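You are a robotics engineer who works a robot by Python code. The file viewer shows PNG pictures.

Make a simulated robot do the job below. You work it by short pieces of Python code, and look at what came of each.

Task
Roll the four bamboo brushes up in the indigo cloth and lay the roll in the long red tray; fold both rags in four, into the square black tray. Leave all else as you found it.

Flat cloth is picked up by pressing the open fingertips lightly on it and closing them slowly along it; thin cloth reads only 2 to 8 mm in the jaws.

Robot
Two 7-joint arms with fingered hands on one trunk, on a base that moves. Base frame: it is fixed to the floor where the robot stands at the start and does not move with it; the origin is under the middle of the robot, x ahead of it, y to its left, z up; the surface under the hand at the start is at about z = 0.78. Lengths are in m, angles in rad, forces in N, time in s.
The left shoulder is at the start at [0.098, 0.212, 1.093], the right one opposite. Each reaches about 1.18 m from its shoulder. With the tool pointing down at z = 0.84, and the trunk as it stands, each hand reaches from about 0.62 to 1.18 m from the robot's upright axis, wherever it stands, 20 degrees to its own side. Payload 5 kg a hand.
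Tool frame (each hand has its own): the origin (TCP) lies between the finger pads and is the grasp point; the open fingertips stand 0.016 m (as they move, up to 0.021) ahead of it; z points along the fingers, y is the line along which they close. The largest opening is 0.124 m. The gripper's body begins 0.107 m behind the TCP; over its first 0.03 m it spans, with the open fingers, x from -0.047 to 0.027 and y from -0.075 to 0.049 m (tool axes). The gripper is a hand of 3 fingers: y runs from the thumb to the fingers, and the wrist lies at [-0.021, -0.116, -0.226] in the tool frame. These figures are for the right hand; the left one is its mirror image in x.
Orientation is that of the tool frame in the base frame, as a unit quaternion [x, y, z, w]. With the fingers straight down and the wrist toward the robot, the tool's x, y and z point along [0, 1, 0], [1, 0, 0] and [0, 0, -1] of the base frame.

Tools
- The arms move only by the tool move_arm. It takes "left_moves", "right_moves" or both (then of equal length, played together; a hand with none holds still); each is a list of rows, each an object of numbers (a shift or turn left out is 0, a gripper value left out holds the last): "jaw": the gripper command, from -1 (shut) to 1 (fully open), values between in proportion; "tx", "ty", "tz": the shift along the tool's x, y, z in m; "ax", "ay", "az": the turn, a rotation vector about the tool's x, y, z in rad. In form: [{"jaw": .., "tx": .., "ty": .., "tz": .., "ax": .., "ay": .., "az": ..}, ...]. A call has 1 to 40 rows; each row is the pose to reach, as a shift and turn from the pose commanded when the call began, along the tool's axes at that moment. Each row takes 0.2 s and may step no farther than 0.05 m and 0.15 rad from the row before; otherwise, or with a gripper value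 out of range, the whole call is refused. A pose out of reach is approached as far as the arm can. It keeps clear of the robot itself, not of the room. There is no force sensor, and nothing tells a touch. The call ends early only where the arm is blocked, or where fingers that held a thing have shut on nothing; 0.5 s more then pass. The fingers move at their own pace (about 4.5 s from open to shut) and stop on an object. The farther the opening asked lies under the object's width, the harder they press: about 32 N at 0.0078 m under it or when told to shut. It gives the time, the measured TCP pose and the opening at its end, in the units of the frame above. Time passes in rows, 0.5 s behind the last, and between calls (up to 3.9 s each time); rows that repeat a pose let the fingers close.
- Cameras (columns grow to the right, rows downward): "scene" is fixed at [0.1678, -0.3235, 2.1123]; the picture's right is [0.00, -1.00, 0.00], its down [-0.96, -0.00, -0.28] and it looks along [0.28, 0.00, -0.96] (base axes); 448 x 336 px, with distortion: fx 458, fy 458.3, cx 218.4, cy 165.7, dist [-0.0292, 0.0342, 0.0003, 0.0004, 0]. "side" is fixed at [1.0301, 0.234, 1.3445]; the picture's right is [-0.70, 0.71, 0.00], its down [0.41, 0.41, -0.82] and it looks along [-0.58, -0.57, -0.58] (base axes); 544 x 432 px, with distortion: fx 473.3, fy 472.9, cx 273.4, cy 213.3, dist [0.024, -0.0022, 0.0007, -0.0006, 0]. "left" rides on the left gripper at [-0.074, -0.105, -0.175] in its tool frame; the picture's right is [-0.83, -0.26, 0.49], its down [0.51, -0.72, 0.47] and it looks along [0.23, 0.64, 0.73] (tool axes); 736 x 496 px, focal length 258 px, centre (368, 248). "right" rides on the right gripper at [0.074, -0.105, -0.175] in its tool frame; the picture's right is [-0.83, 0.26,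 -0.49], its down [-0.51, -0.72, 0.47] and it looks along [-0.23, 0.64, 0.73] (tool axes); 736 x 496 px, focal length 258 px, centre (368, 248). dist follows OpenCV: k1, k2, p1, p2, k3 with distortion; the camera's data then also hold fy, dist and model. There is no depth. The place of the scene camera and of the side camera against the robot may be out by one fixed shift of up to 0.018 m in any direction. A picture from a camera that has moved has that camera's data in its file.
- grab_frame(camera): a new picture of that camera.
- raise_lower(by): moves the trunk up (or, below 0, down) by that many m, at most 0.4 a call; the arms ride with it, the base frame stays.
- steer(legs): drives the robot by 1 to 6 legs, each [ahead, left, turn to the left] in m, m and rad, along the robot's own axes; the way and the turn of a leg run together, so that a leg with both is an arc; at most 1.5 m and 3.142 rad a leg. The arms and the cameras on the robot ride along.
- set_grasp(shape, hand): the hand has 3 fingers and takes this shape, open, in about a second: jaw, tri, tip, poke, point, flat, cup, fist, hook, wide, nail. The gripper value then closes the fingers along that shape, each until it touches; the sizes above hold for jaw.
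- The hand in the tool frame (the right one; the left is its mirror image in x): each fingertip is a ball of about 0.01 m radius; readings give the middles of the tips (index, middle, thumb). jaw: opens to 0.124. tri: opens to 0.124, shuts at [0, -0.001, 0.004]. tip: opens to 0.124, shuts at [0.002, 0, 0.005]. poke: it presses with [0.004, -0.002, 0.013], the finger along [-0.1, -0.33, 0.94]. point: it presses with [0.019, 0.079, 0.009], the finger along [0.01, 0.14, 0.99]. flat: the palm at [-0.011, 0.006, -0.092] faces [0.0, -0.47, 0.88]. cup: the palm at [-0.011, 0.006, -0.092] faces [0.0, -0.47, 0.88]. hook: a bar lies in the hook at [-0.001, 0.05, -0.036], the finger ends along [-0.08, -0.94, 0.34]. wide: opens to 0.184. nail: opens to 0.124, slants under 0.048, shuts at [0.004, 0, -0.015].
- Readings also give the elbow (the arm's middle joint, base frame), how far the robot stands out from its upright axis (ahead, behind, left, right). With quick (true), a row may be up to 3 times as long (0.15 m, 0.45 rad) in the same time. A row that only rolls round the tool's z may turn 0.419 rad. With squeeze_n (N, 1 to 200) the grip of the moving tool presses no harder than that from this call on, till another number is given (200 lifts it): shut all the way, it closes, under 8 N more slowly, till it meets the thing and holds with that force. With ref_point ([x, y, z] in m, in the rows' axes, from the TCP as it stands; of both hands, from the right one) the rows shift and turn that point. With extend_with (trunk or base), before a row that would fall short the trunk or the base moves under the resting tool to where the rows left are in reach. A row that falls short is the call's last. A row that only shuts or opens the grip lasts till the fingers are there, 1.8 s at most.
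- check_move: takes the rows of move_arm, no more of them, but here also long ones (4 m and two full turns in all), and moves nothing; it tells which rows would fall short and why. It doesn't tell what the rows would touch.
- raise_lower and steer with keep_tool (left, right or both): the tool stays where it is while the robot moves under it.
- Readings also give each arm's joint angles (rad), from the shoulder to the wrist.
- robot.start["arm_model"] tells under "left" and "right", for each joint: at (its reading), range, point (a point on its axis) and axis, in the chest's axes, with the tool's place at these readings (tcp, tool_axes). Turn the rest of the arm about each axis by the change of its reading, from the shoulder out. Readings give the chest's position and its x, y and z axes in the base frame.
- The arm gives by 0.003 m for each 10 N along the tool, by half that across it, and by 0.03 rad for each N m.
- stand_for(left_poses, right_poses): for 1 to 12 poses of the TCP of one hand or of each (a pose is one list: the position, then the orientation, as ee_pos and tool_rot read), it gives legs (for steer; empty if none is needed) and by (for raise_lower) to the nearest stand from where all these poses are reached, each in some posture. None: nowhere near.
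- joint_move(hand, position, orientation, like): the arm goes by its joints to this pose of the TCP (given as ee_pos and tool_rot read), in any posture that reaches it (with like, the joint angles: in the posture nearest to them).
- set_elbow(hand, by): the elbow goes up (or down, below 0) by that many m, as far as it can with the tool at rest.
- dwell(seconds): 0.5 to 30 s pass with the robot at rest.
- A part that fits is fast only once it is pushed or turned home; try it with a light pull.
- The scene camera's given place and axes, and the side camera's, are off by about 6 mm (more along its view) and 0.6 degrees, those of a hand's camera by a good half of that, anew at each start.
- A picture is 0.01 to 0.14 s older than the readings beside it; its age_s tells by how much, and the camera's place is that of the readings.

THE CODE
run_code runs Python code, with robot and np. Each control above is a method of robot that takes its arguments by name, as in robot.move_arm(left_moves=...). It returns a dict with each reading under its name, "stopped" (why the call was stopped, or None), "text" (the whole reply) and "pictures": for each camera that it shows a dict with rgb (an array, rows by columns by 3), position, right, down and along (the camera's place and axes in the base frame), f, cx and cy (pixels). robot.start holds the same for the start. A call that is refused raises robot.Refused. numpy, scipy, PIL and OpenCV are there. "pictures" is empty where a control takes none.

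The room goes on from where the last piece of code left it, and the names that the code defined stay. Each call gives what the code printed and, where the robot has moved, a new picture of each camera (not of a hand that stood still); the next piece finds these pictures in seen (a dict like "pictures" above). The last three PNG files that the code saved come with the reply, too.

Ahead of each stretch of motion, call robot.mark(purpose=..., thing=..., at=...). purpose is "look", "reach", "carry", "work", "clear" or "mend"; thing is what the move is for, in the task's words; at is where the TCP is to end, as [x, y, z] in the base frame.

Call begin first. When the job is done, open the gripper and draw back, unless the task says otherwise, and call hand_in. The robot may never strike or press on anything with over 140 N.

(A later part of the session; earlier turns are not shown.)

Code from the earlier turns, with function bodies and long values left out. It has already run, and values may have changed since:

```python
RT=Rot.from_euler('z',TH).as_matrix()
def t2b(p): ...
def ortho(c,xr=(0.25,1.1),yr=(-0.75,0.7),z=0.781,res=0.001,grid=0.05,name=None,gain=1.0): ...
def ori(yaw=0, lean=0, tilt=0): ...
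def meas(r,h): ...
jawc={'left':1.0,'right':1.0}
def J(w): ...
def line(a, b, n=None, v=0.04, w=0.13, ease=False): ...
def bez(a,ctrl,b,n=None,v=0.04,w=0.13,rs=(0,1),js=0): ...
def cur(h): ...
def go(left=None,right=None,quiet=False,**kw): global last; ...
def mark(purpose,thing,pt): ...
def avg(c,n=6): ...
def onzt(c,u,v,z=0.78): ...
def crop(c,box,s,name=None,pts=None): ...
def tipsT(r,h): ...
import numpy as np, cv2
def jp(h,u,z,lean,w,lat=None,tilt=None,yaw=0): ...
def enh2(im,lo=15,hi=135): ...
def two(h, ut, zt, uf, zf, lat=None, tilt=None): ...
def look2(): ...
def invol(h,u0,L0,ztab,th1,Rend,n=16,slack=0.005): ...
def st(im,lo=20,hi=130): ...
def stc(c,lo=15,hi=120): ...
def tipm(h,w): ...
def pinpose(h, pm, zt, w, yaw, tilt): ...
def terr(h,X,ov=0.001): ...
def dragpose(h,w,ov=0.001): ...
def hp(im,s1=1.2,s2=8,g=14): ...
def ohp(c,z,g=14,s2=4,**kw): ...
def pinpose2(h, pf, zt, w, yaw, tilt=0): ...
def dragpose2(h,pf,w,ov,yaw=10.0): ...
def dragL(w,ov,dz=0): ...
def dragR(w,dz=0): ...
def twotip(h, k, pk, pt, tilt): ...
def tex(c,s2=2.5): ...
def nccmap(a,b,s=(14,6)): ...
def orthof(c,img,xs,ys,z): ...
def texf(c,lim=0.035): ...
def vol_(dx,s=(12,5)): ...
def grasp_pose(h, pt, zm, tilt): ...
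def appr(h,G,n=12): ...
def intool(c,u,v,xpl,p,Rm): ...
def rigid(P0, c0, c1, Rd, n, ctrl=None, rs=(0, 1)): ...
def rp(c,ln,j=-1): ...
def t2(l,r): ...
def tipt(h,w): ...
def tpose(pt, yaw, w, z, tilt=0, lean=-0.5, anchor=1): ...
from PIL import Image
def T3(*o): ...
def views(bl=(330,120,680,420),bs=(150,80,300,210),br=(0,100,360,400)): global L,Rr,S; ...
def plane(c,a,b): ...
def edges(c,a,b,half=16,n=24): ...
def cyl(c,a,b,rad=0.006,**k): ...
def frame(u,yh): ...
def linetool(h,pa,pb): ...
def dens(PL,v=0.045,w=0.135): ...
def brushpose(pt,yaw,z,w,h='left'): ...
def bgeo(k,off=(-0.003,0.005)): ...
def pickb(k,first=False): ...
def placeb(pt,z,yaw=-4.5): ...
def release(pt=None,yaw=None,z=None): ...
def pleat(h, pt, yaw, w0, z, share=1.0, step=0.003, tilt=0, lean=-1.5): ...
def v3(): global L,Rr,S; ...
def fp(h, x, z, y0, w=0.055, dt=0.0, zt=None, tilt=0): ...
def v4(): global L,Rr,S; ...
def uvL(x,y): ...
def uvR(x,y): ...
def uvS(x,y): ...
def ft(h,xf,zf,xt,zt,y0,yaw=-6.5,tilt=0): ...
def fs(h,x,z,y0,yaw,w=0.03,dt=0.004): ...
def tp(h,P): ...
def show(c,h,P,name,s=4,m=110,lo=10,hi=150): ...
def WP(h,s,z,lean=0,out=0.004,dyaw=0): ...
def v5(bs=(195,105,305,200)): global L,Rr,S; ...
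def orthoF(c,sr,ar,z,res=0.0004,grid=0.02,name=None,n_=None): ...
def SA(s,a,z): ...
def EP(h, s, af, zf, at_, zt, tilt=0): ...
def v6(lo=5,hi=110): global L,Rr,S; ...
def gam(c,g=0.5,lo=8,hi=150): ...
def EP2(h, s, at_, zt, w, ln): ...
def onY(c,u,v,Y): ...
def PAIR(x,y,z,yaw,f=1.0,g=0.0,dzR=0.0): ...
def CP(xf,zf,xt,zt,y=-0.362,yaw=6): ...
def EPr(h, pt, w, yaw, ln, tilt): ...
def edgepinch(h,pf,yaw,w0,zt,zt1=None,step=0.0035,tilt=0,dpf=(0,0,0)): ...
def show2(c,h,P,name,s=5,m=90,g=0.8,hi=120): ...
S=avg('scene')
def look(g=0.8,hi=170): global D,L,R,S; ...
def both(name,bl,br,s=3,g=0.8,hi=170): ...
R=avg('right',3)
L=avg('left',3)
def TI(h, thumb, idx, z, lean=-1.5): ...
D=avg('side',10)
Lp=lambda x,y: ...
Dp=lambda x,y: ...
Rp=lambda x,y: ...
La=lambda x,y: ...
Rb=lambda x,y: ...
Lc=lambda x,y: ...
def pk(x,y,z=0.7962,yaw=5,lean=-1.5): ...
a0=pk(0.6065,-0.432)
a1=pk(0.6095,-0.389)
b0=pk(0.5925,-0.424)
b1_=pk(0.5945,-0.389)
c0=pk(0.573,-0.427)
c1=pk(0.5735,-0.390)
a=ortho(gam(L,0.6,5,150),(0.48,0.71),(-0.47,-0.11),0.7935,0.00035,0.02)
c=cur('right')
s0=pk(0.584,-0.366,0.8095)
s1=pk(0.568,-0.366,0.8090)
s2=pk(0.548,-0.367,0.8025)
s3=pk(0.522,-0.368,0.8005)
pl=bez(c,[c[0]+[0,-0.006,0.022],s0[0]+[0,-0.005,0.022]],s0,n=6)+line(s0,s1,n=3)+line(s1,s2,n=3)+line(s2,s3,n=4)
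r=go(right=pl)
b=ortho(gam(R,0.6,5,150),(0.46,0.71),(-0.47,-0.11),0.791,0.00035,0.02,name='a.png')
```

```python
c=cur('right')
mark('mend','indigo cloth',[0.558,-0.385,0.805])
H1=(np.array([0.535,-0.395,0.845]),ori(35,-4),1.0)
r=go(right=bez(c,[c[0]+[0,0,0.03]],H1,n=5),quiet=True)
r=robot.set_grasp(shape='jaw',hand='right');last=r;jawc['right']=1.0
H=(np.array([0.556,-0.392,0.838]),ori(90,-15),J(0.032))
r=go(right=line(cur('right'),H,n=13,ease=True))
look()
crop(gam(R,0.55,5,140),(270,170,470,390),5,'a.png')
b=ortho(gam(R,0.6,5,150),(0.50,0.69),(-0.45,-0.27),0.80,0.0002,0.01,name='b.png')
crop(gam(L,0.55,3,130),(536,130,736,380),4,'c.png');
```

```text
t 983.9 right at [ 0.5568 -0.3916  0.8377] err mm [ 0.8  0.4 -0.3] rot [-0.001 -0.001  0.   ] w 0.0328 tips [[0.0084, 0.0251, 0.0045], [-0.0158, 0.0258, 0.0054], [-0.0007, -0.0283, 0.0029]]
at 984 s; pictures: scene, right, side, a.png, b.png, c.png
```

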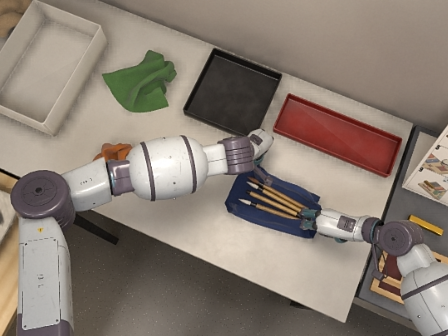

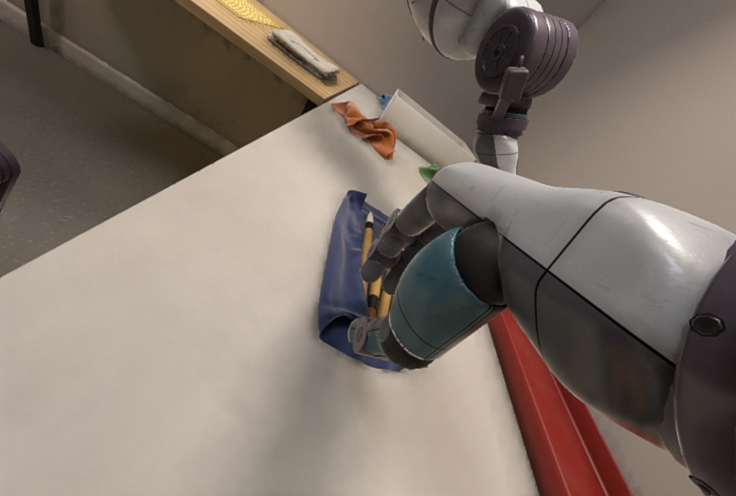

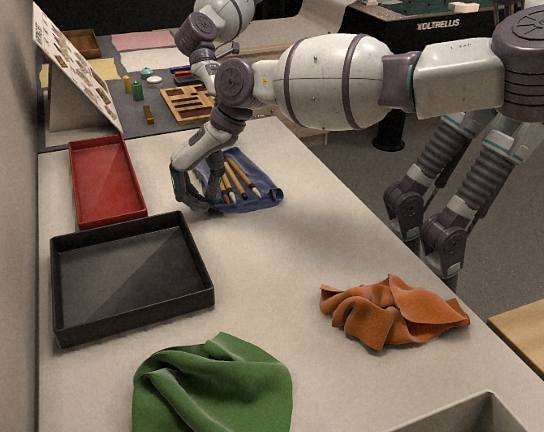

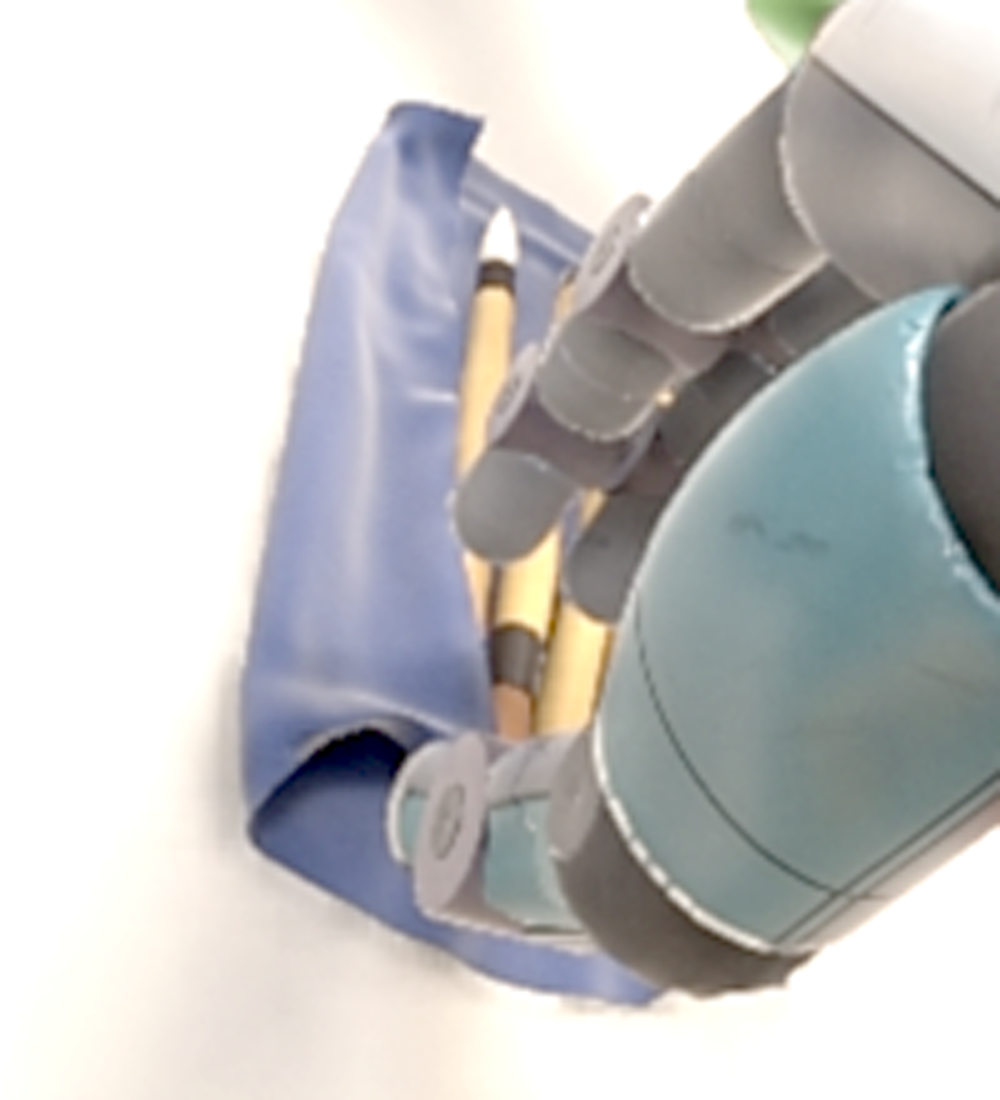

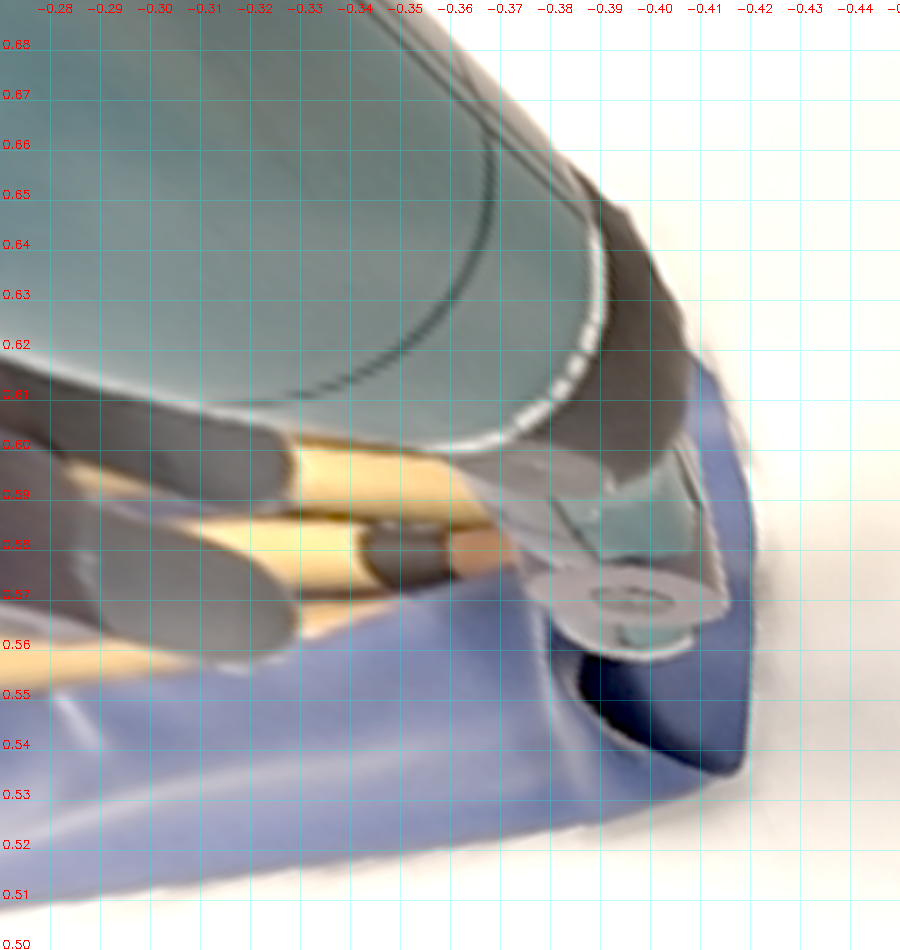

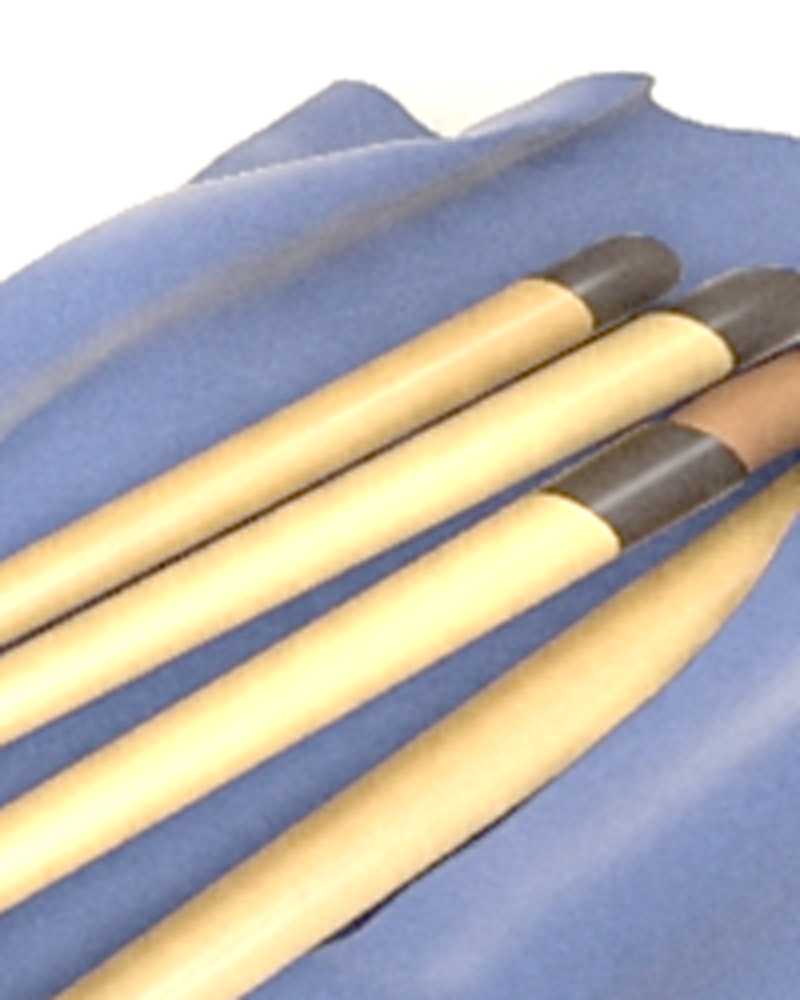

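```python
d0,cl=edgepinch('right',(0.5585,-0.360,0.8105),90,0.032,0.7975,zt1=0.8055,dpf=(0,-0.006,0))
print(tp('right',d0),tp('right',cl[-1]))
mark('mend','indigo cloth',cl[-1][0])
r=go(right=line(cur('right'),d0,n=4,ease=True)+cl+[cl[-1]],squeeze_n=25)
Q=(np.array([0.52,-0.388,0.832]),ori(88,-12),-1)
mark('mend','indigo cloth',Q[0])
r=go(right=bez(cur('right'),[[0.55,-0.385,0.832]],Q,n=6))
look()
crop(gam(R,0.55,5,140),(270,170,470,390),5,'a.png')
crop(gam(D,0.55,5,150),(175,130,305,215),9,'c.png');
```

```text
[[ 0.5458 -0.3602  0.8104]
 [ 0.5711 -0.3598  0.8106]
 [ 0.5548 -0.4111  0.7975]] [[ 0.5458 -0.3662  0.8104]
 [ 0.5711 -0.3658  0.8106]
 [ 0.5548 -0.3862  0.8055]]
t 987.3 right at [ 0.5547 -0.3772  0.8121] err mm [-0.1 -0.4 -0.4] rot [-0.002 -0.001  0.002] w 0.0 tips [[0.0091, 0.006, 0.005], [-0.0159, 0.0044, 0.0052], [-0.001, -0.0056, 0.0042]]
t 989.2 right at [ 0.5204 -0.3885  0.8317] err mm [ 0.4 -0.5 -0.3] rot [0.002 0.001 0.002] w 0.0 tips [[0.0101, 0.0069, 0.005], [-0.0159, 0.0053, 0.0048], [-0.0004, -0.0073, 0.0025]]
at 989 s; pictures: scene, right, side, a.png, c.png
```

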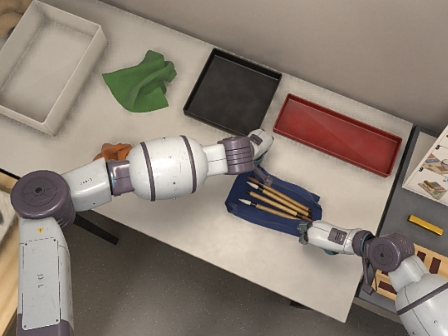

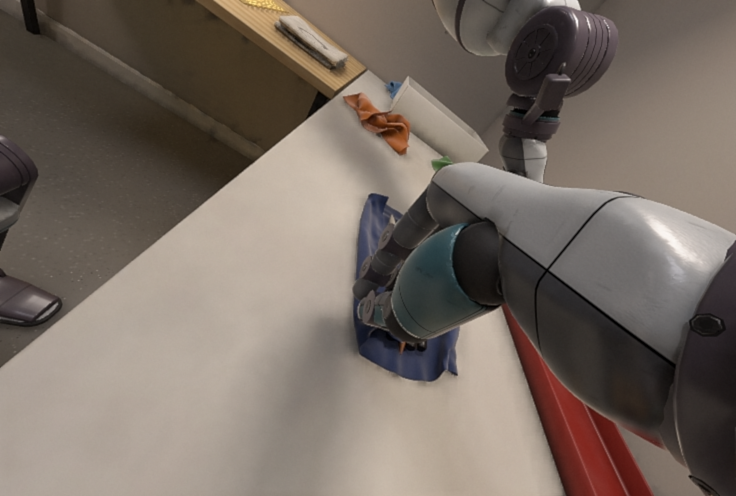

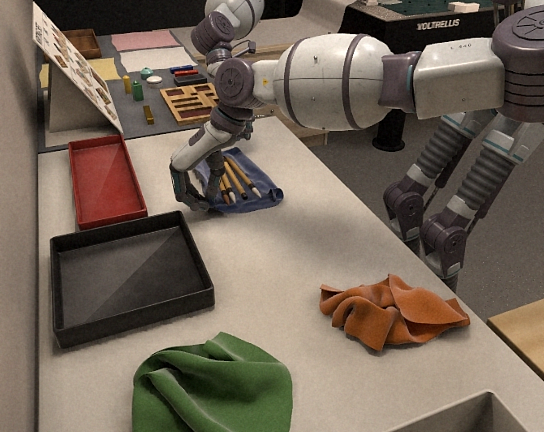

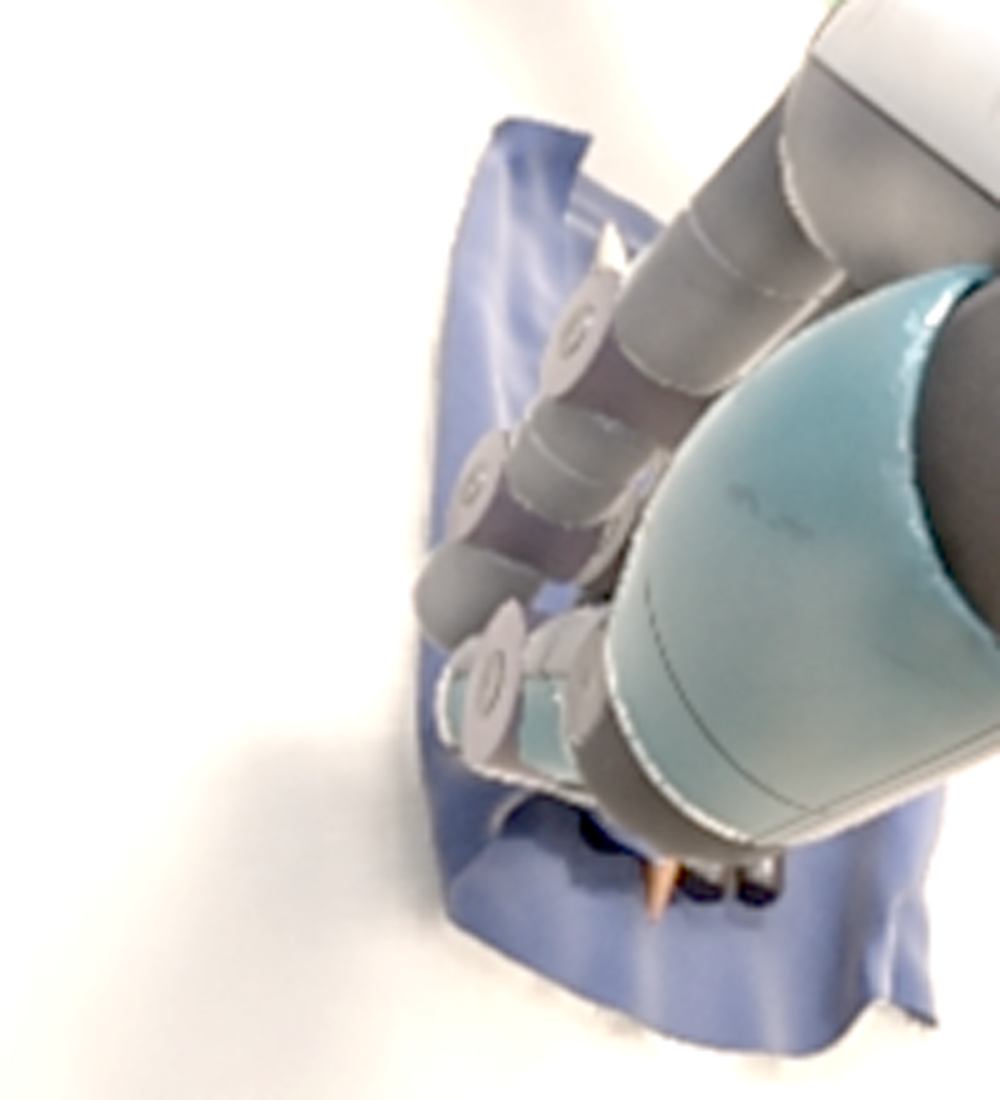

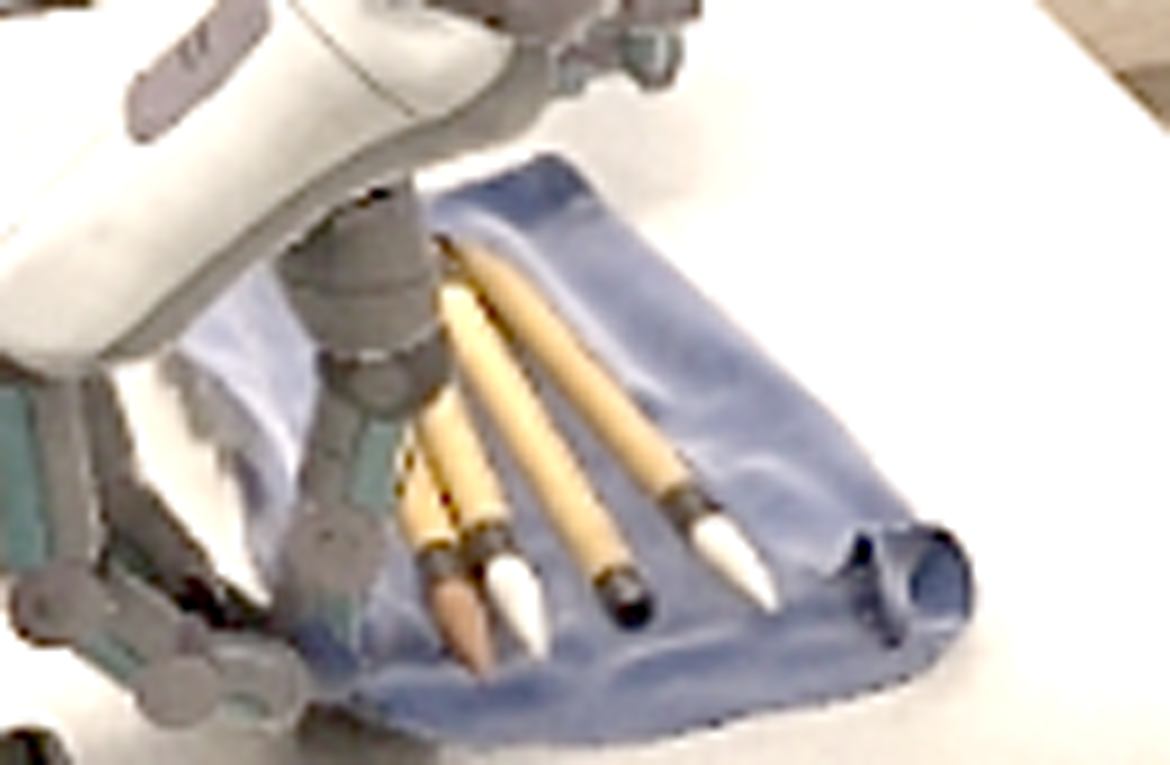

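```python
def camat(c,Pnow,Pthen):
    c2=dict(c);M=RT@Pthen[1]@Pnow[1].T@RT.T
    c2['position']=t2b(Pthen[0])+M@(np.array(c['position'])-t2b(Pnow[0]))
    for k in('right','down','along'): c2[k]=M@np.array(c[k])
    return c2
Rprev=camat(R,meas(last,'right'),(np.array([0.5568,-0.3916,0.8377]),H[1]))
Ra=lambda c,x,y:(c,270+x/5-.5,170+y/5-.5)
print('fold end',T3(Ra(Rprev,250,833),Ra(R,450,910)))
print('arch',T3(Ra(Rprev,330,738),Ra(R,510,815)))
for z in(0.79,0.795,0.80,0.805):print(z,onzt(*Ra(Rprev,375,728),z),onzt(*Ra(Rprev,440,745),z),onzt(*Ra(Rprev,492,725),z))
print('B corner',[onzt(*Ra(R,937,1025),z) for z in(0.785,0.795)],T3(Ra(R,937,1025),(L,536+345/4,130+82/4)))
print('B ridge end',T3(Ra(R,880,1003),(L,536+445/4,130+138/4)),T3(Ra(R,815,1050),(L,536+652/4,130+78/4)))
ortho(gam(avg('scene',10),0.5,5,140),(0.48,0.70),(-0.45,-0.12),0.795,0.0003,0.02,name='c.png')
crop(gam(R,0.45,3,120),(335,305,475,395),9,'a.png');
```

```text
fold end (array([ 0.5385, -0.4089,  0.7901]), [0.0002, 0.0002])
arch (array([ 0.5455, -0.3887,  0.7954]), [0.0006, 0.0006])
0.79 [ 0.5559 -0.3765  0.79  ] [ 0.5702 -0.3727  0.79  ] [ 0.5809 -0.3615  0.79  ]
0.795 [ 0.554  -0.3807  0.795 ] [ 0.5679 -0.3771  0.795 ] [ 0.5784 -0.3662  0.795 ]
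0.8 [ 0.5521 -0.385   0.8   ] [ 0.5656 -0.3814  0.8   ] [ 0.5758 -0.3709  0.8   ]
0.805 [ 0.5502 -0.3893  0.805 ] [ 0.5633 -0.3858  0.805 ] [ 0.5732 -0.3755  0.805 ]
B corner [array([ 0.6624, -0.3829,  0.785 ]), array([ 0.6512, -0.3902,  0.795 ])] (array([ 0.6631, -0.3832,  0.7855]), [0.0009, 0.0009])
B ridge end (array([ 0.6457, -0.3838,  0.7847]), [0.0004, 0.0004]) (array([ 0.6298, -0.4023,  0.7871]), [0.0042, 0.0042])
at 989 s; pictures: c.png, a.png
```

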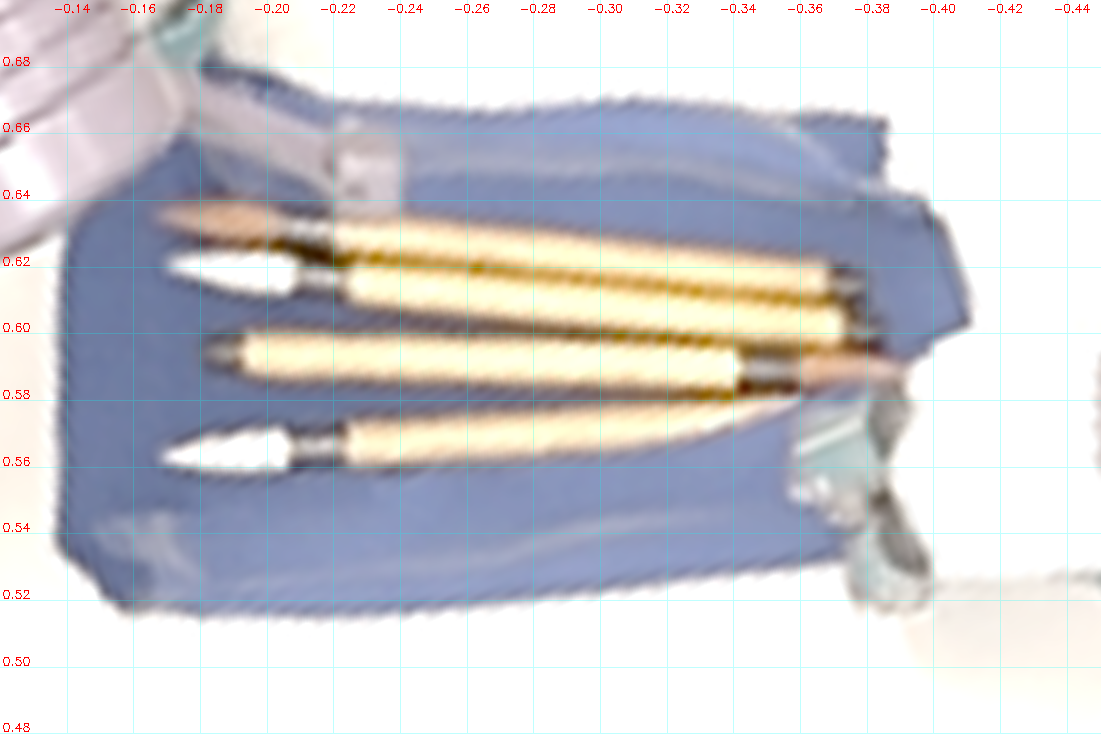

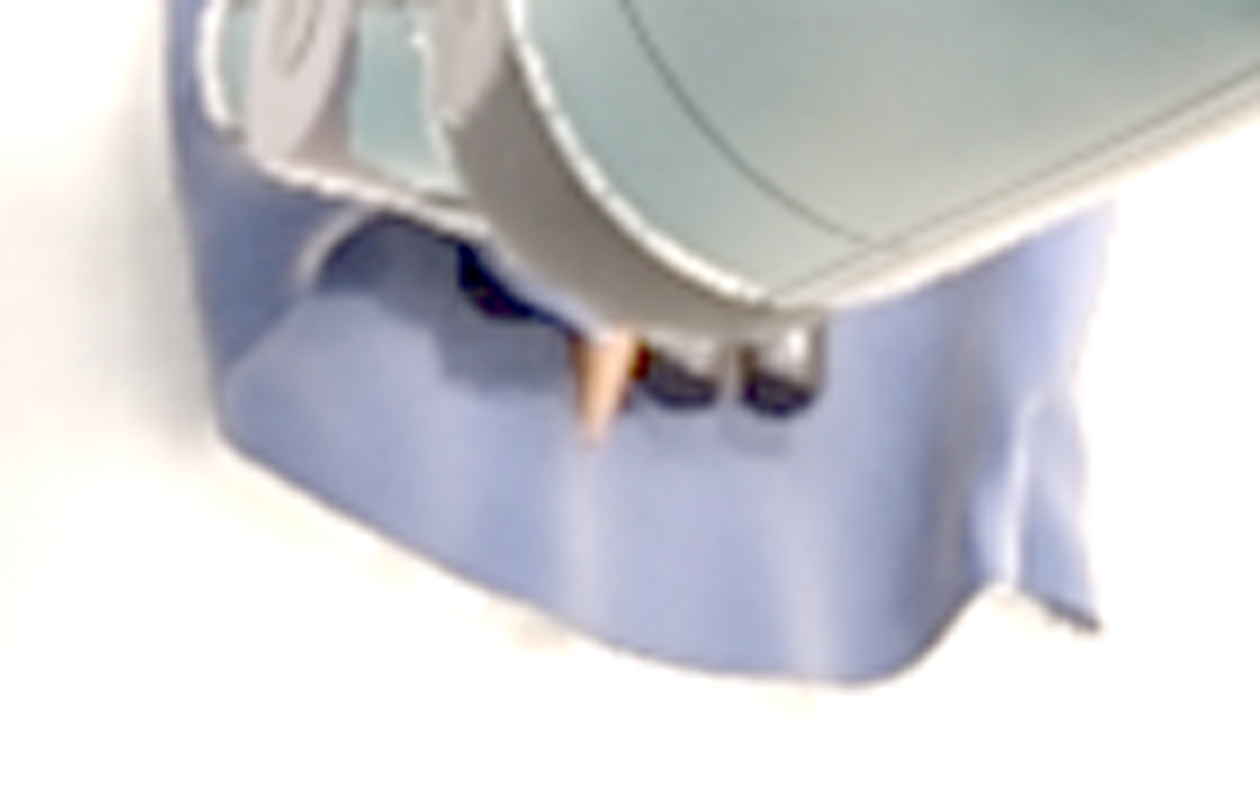

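```python
d0,cl=edgepinch('right',(0.5555,-0.348,0.8025),90,0.032,0.7955,zt1=0.7985,tilt=22,step=0.003)
print(tp('right',d0),tp('right',cl[-1]))
mark('mend','indigo cloth',cl[-1][0])
c=cur('right');c=(c[0],c[1],J(0.032))
r=go(right=bez(c,[d0[0]+[0,0,0.03]],d0,n=8)+[d0]+cl+[cl[-1]],squeeze_n=25)
Q=(np.array([0.53,-0.378,0.822]),ori(88,-12,12),-1)
mark('mend','indigo cloth',Q[0])
r=go(right=bez(cur('right'),[[0.548,-0.368,0.82]],Q,n=5))
look()
crop(gam(R,0.55,5,140),(270,170,470,390),5,'a.png')
crop(gam(D,0.55,5,150),(175,130,305,215),9,'c.png');
```

```text
[[ 0.5438 -0.3476  0.7978]
 [ 0.5672 -0.3484  0.8072]
 [ 0.5517 -0.4003  0.7955]] [[ 0.5438 -0.3474  0.7978]
 [ 0.5672 -0.3486  0.8072]
 [ 0.5517 -0.3684  0.7985]]
t 993.8 right at [ 0.5505 -0.3579  0.8033] err mm [ 0.3  0.2 -0.7] rot [-0.004  0.    -0.001] w 0.0 tips [[0.0081, 0.006, 0.0055], [-0.0158, 0.004, 0.0044], [-0.0003, -0.0101, 0.004]]
t 995.4 right at [ 0.5303 -0.3778  0.8218] err mm [ 0.3  0.2 -0.2] rot [ 0.002 -0.003  0.001] w 0.0 tips [[0.0078, 0.0051, 0.0042], [-0.015, 0.0035, 0.0038], [-0.0021, -0.007, 0.0035]]
at 998 s; pictures: scene, right, side, a.png, c.png
```

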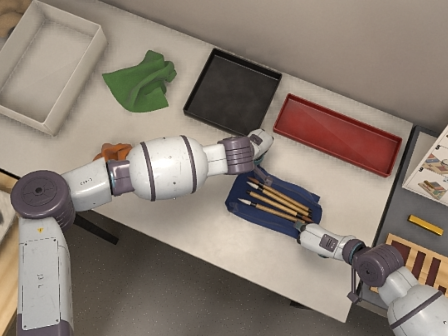

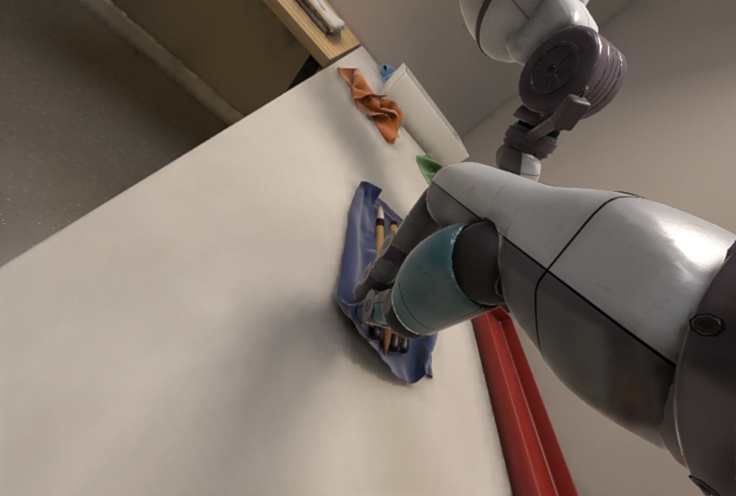

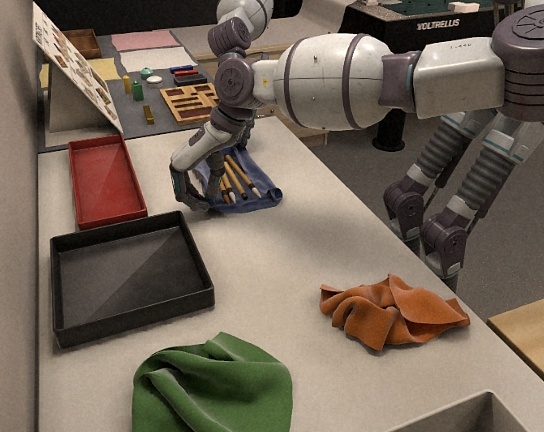

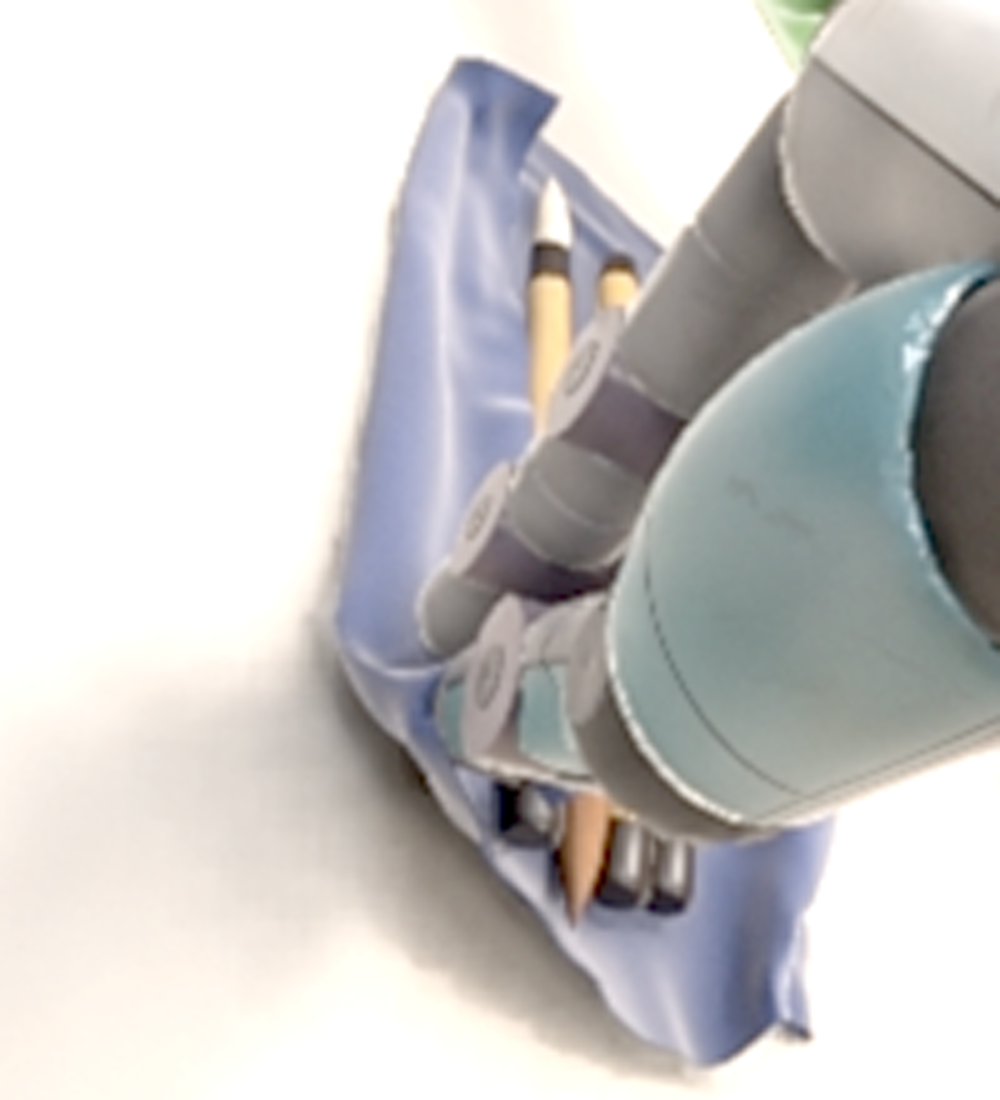

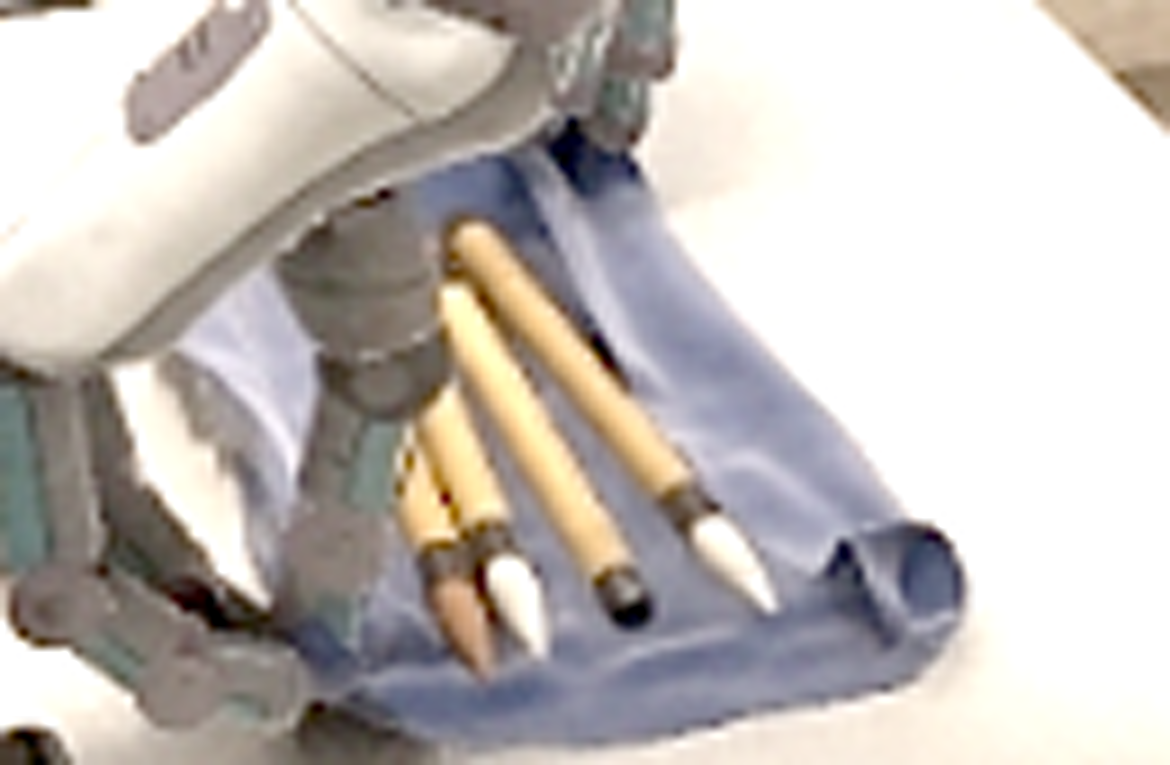

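```python
Q=(np.array([0.535,-0.393,0.848]),ori(88,-12,5),-1)
mark('mend','indigo cloth',Q[0])
r=go(right=line(cur('right'),Q,n=5,ease=True))
look()
crop(gam(R,0.55,5,140),(290,200,470,400),5,'a.png')
crop(gam(D,0.55,5,150),(175,130,305,215),9,'c.png')
ortho(gam(S,0.5,5,140),(0.48,0.70),(-0.45,-0.12),0.795,0.0003,0.02,name='b.png');
```

```text
t 999.8 right at [ 0.5357 -0.393   0.8472] err mm [ 0.7 -0.  -0.8] rot [-0.003  0.     0.002] w 0.0 tips [[0.0078, 0.0051, 0.0042], [-0.015, 0.0035, 0.0038], [-0.0021, -0.007, 0.0035]]
at 1002 s; pictures: scene, right, side, a.png, c.png, b.png
```

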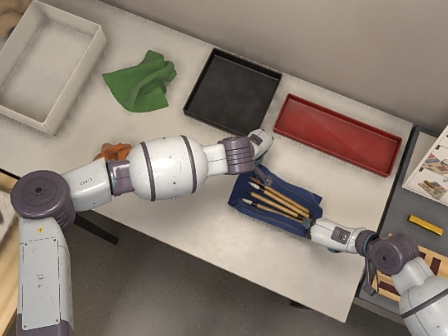

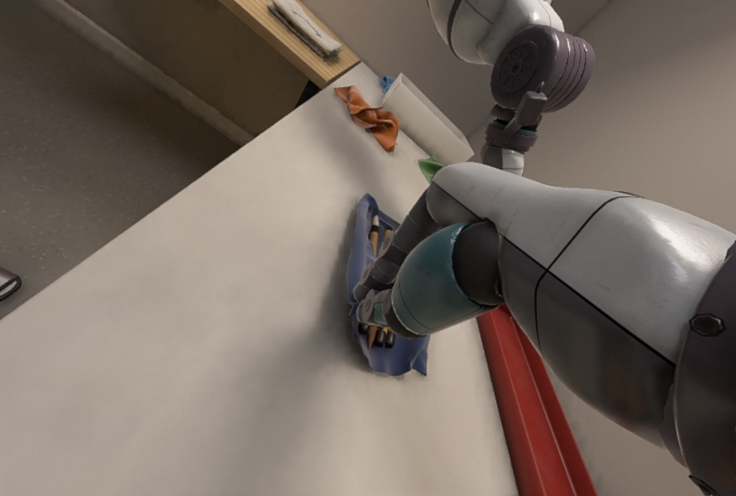

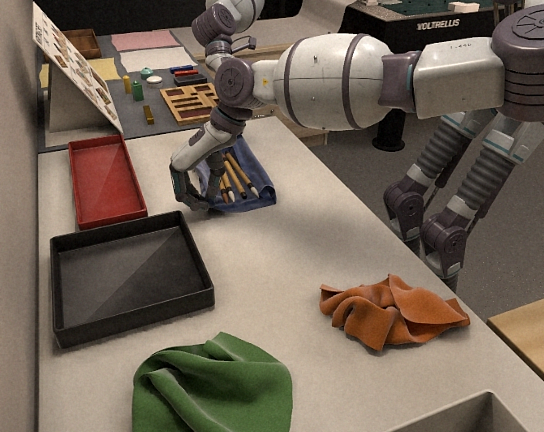

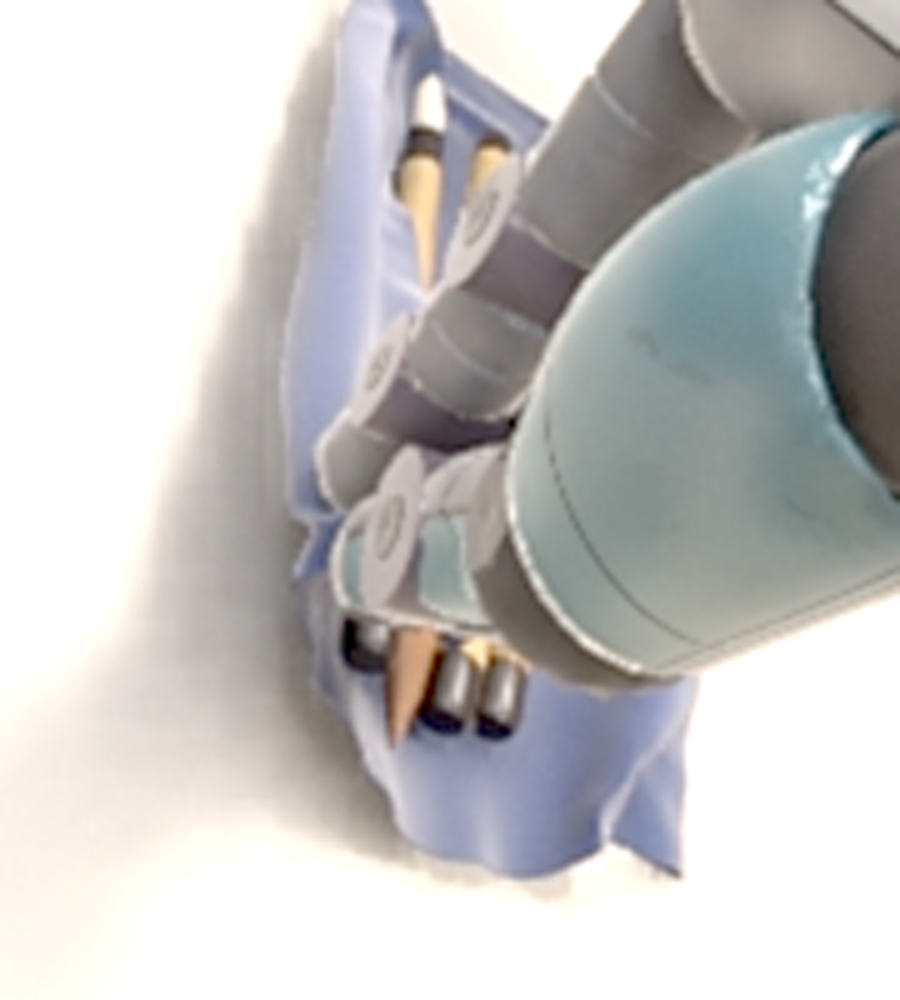

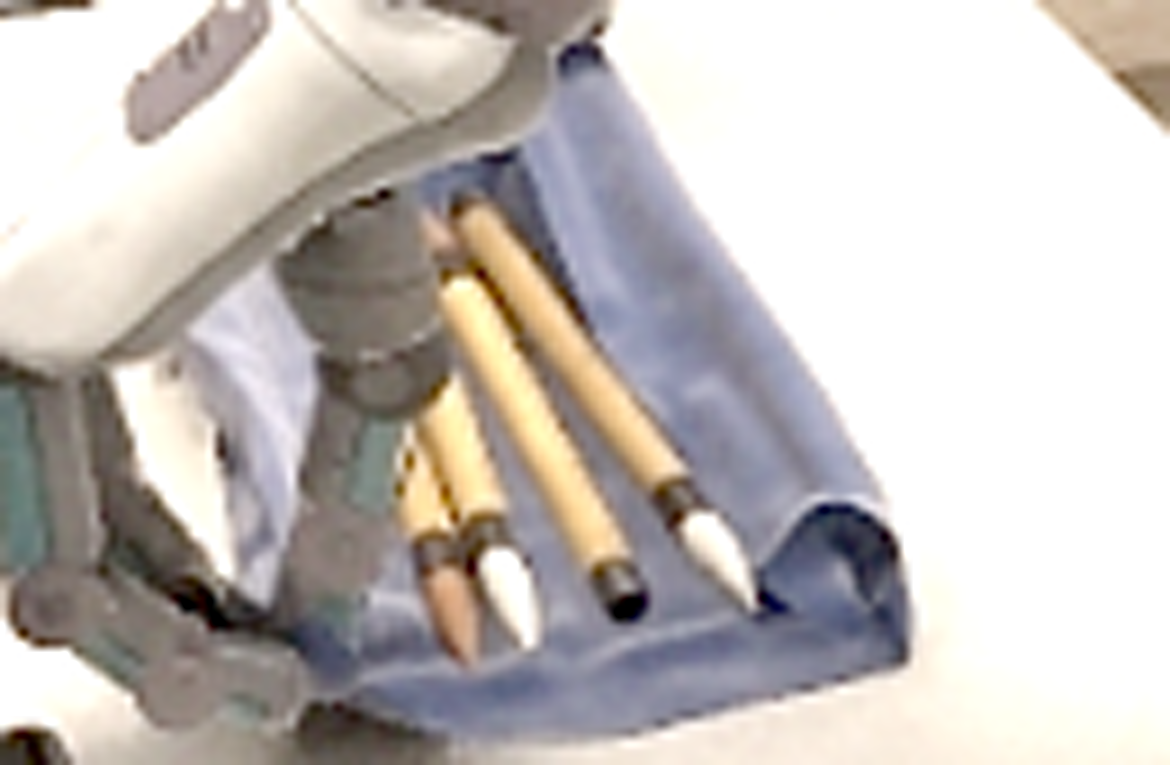

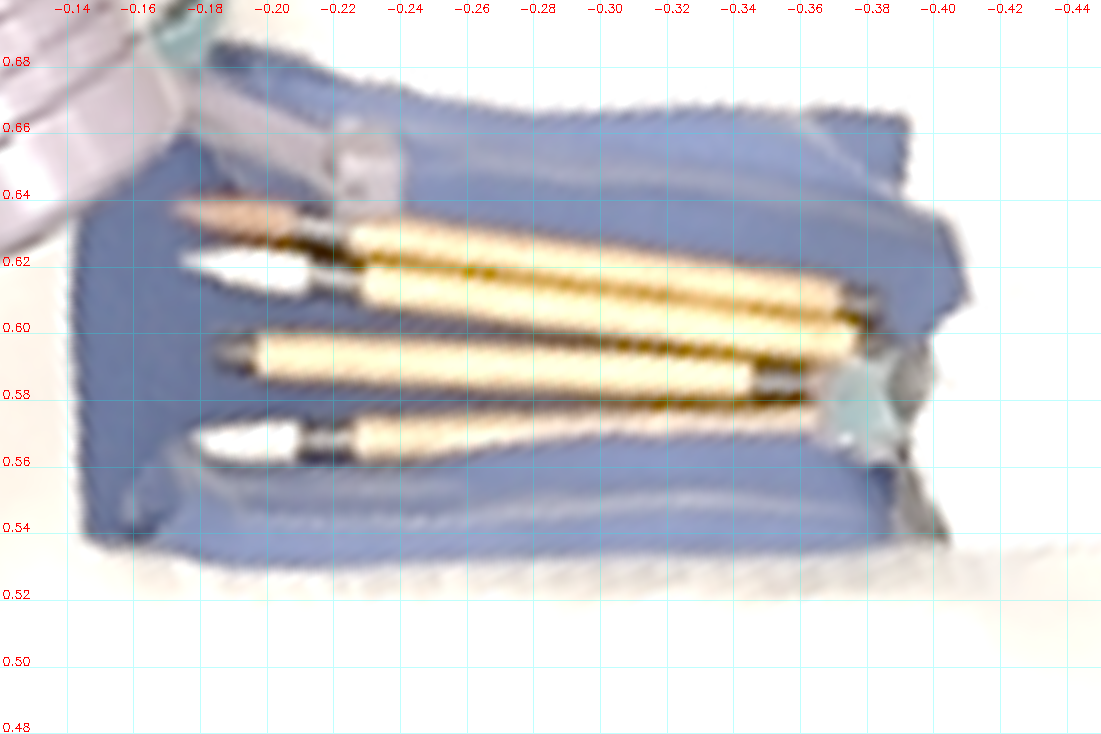

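```python
P1=(np.array([0.495,-0.398,0.803]),ori(88,-8,0),-1)
mark('mend','indigo cloth',P1[0])
r=go(right=bez(cur('right'),[[0.502,-0.397,0.835]],P1,n=6),quiet=True)
H=(np.array([0.625,-0.40,0.85]),ori(105,-4),J(0.034))
mark('mend','indigo cloth',H[0])
o=(P1[0],P1[1],J(0.03))
r=go(right=[(P1[0],P1[1],J(0.016)),o]+bez(o,[[0.485,-0.41,0.85],[0.55,-0.41,0.865]],H,n=9,rs=(0.15,1)))
look()
crop(gam(R,0.55,5,140),(230,170,470,400),4,'a.png')
crop(gam(D,0.55,5,150),(175,130,305,215),9,'c.png')
ortho(gam(S,0.5,5,140),(0.45,0.70),(-0.45,-0.12),0.795,0.0003,0.02,name='b.png');
```

```text
t 1008.3 right at [ 0.6248 -0.3998  0.8497] err mm [-0.2  0.2 -0.3] rot [ 0.004  0.003 -0.001] w 0.0345 tips [[0.0089, 0.0258, 0.0043], [-0.0153, 0.0267, 0.0052], [-0.0003, -0.0266, 0.0025]]
at 1008 s; pictures: scene, right, side, a.png, c.png, b.png
```

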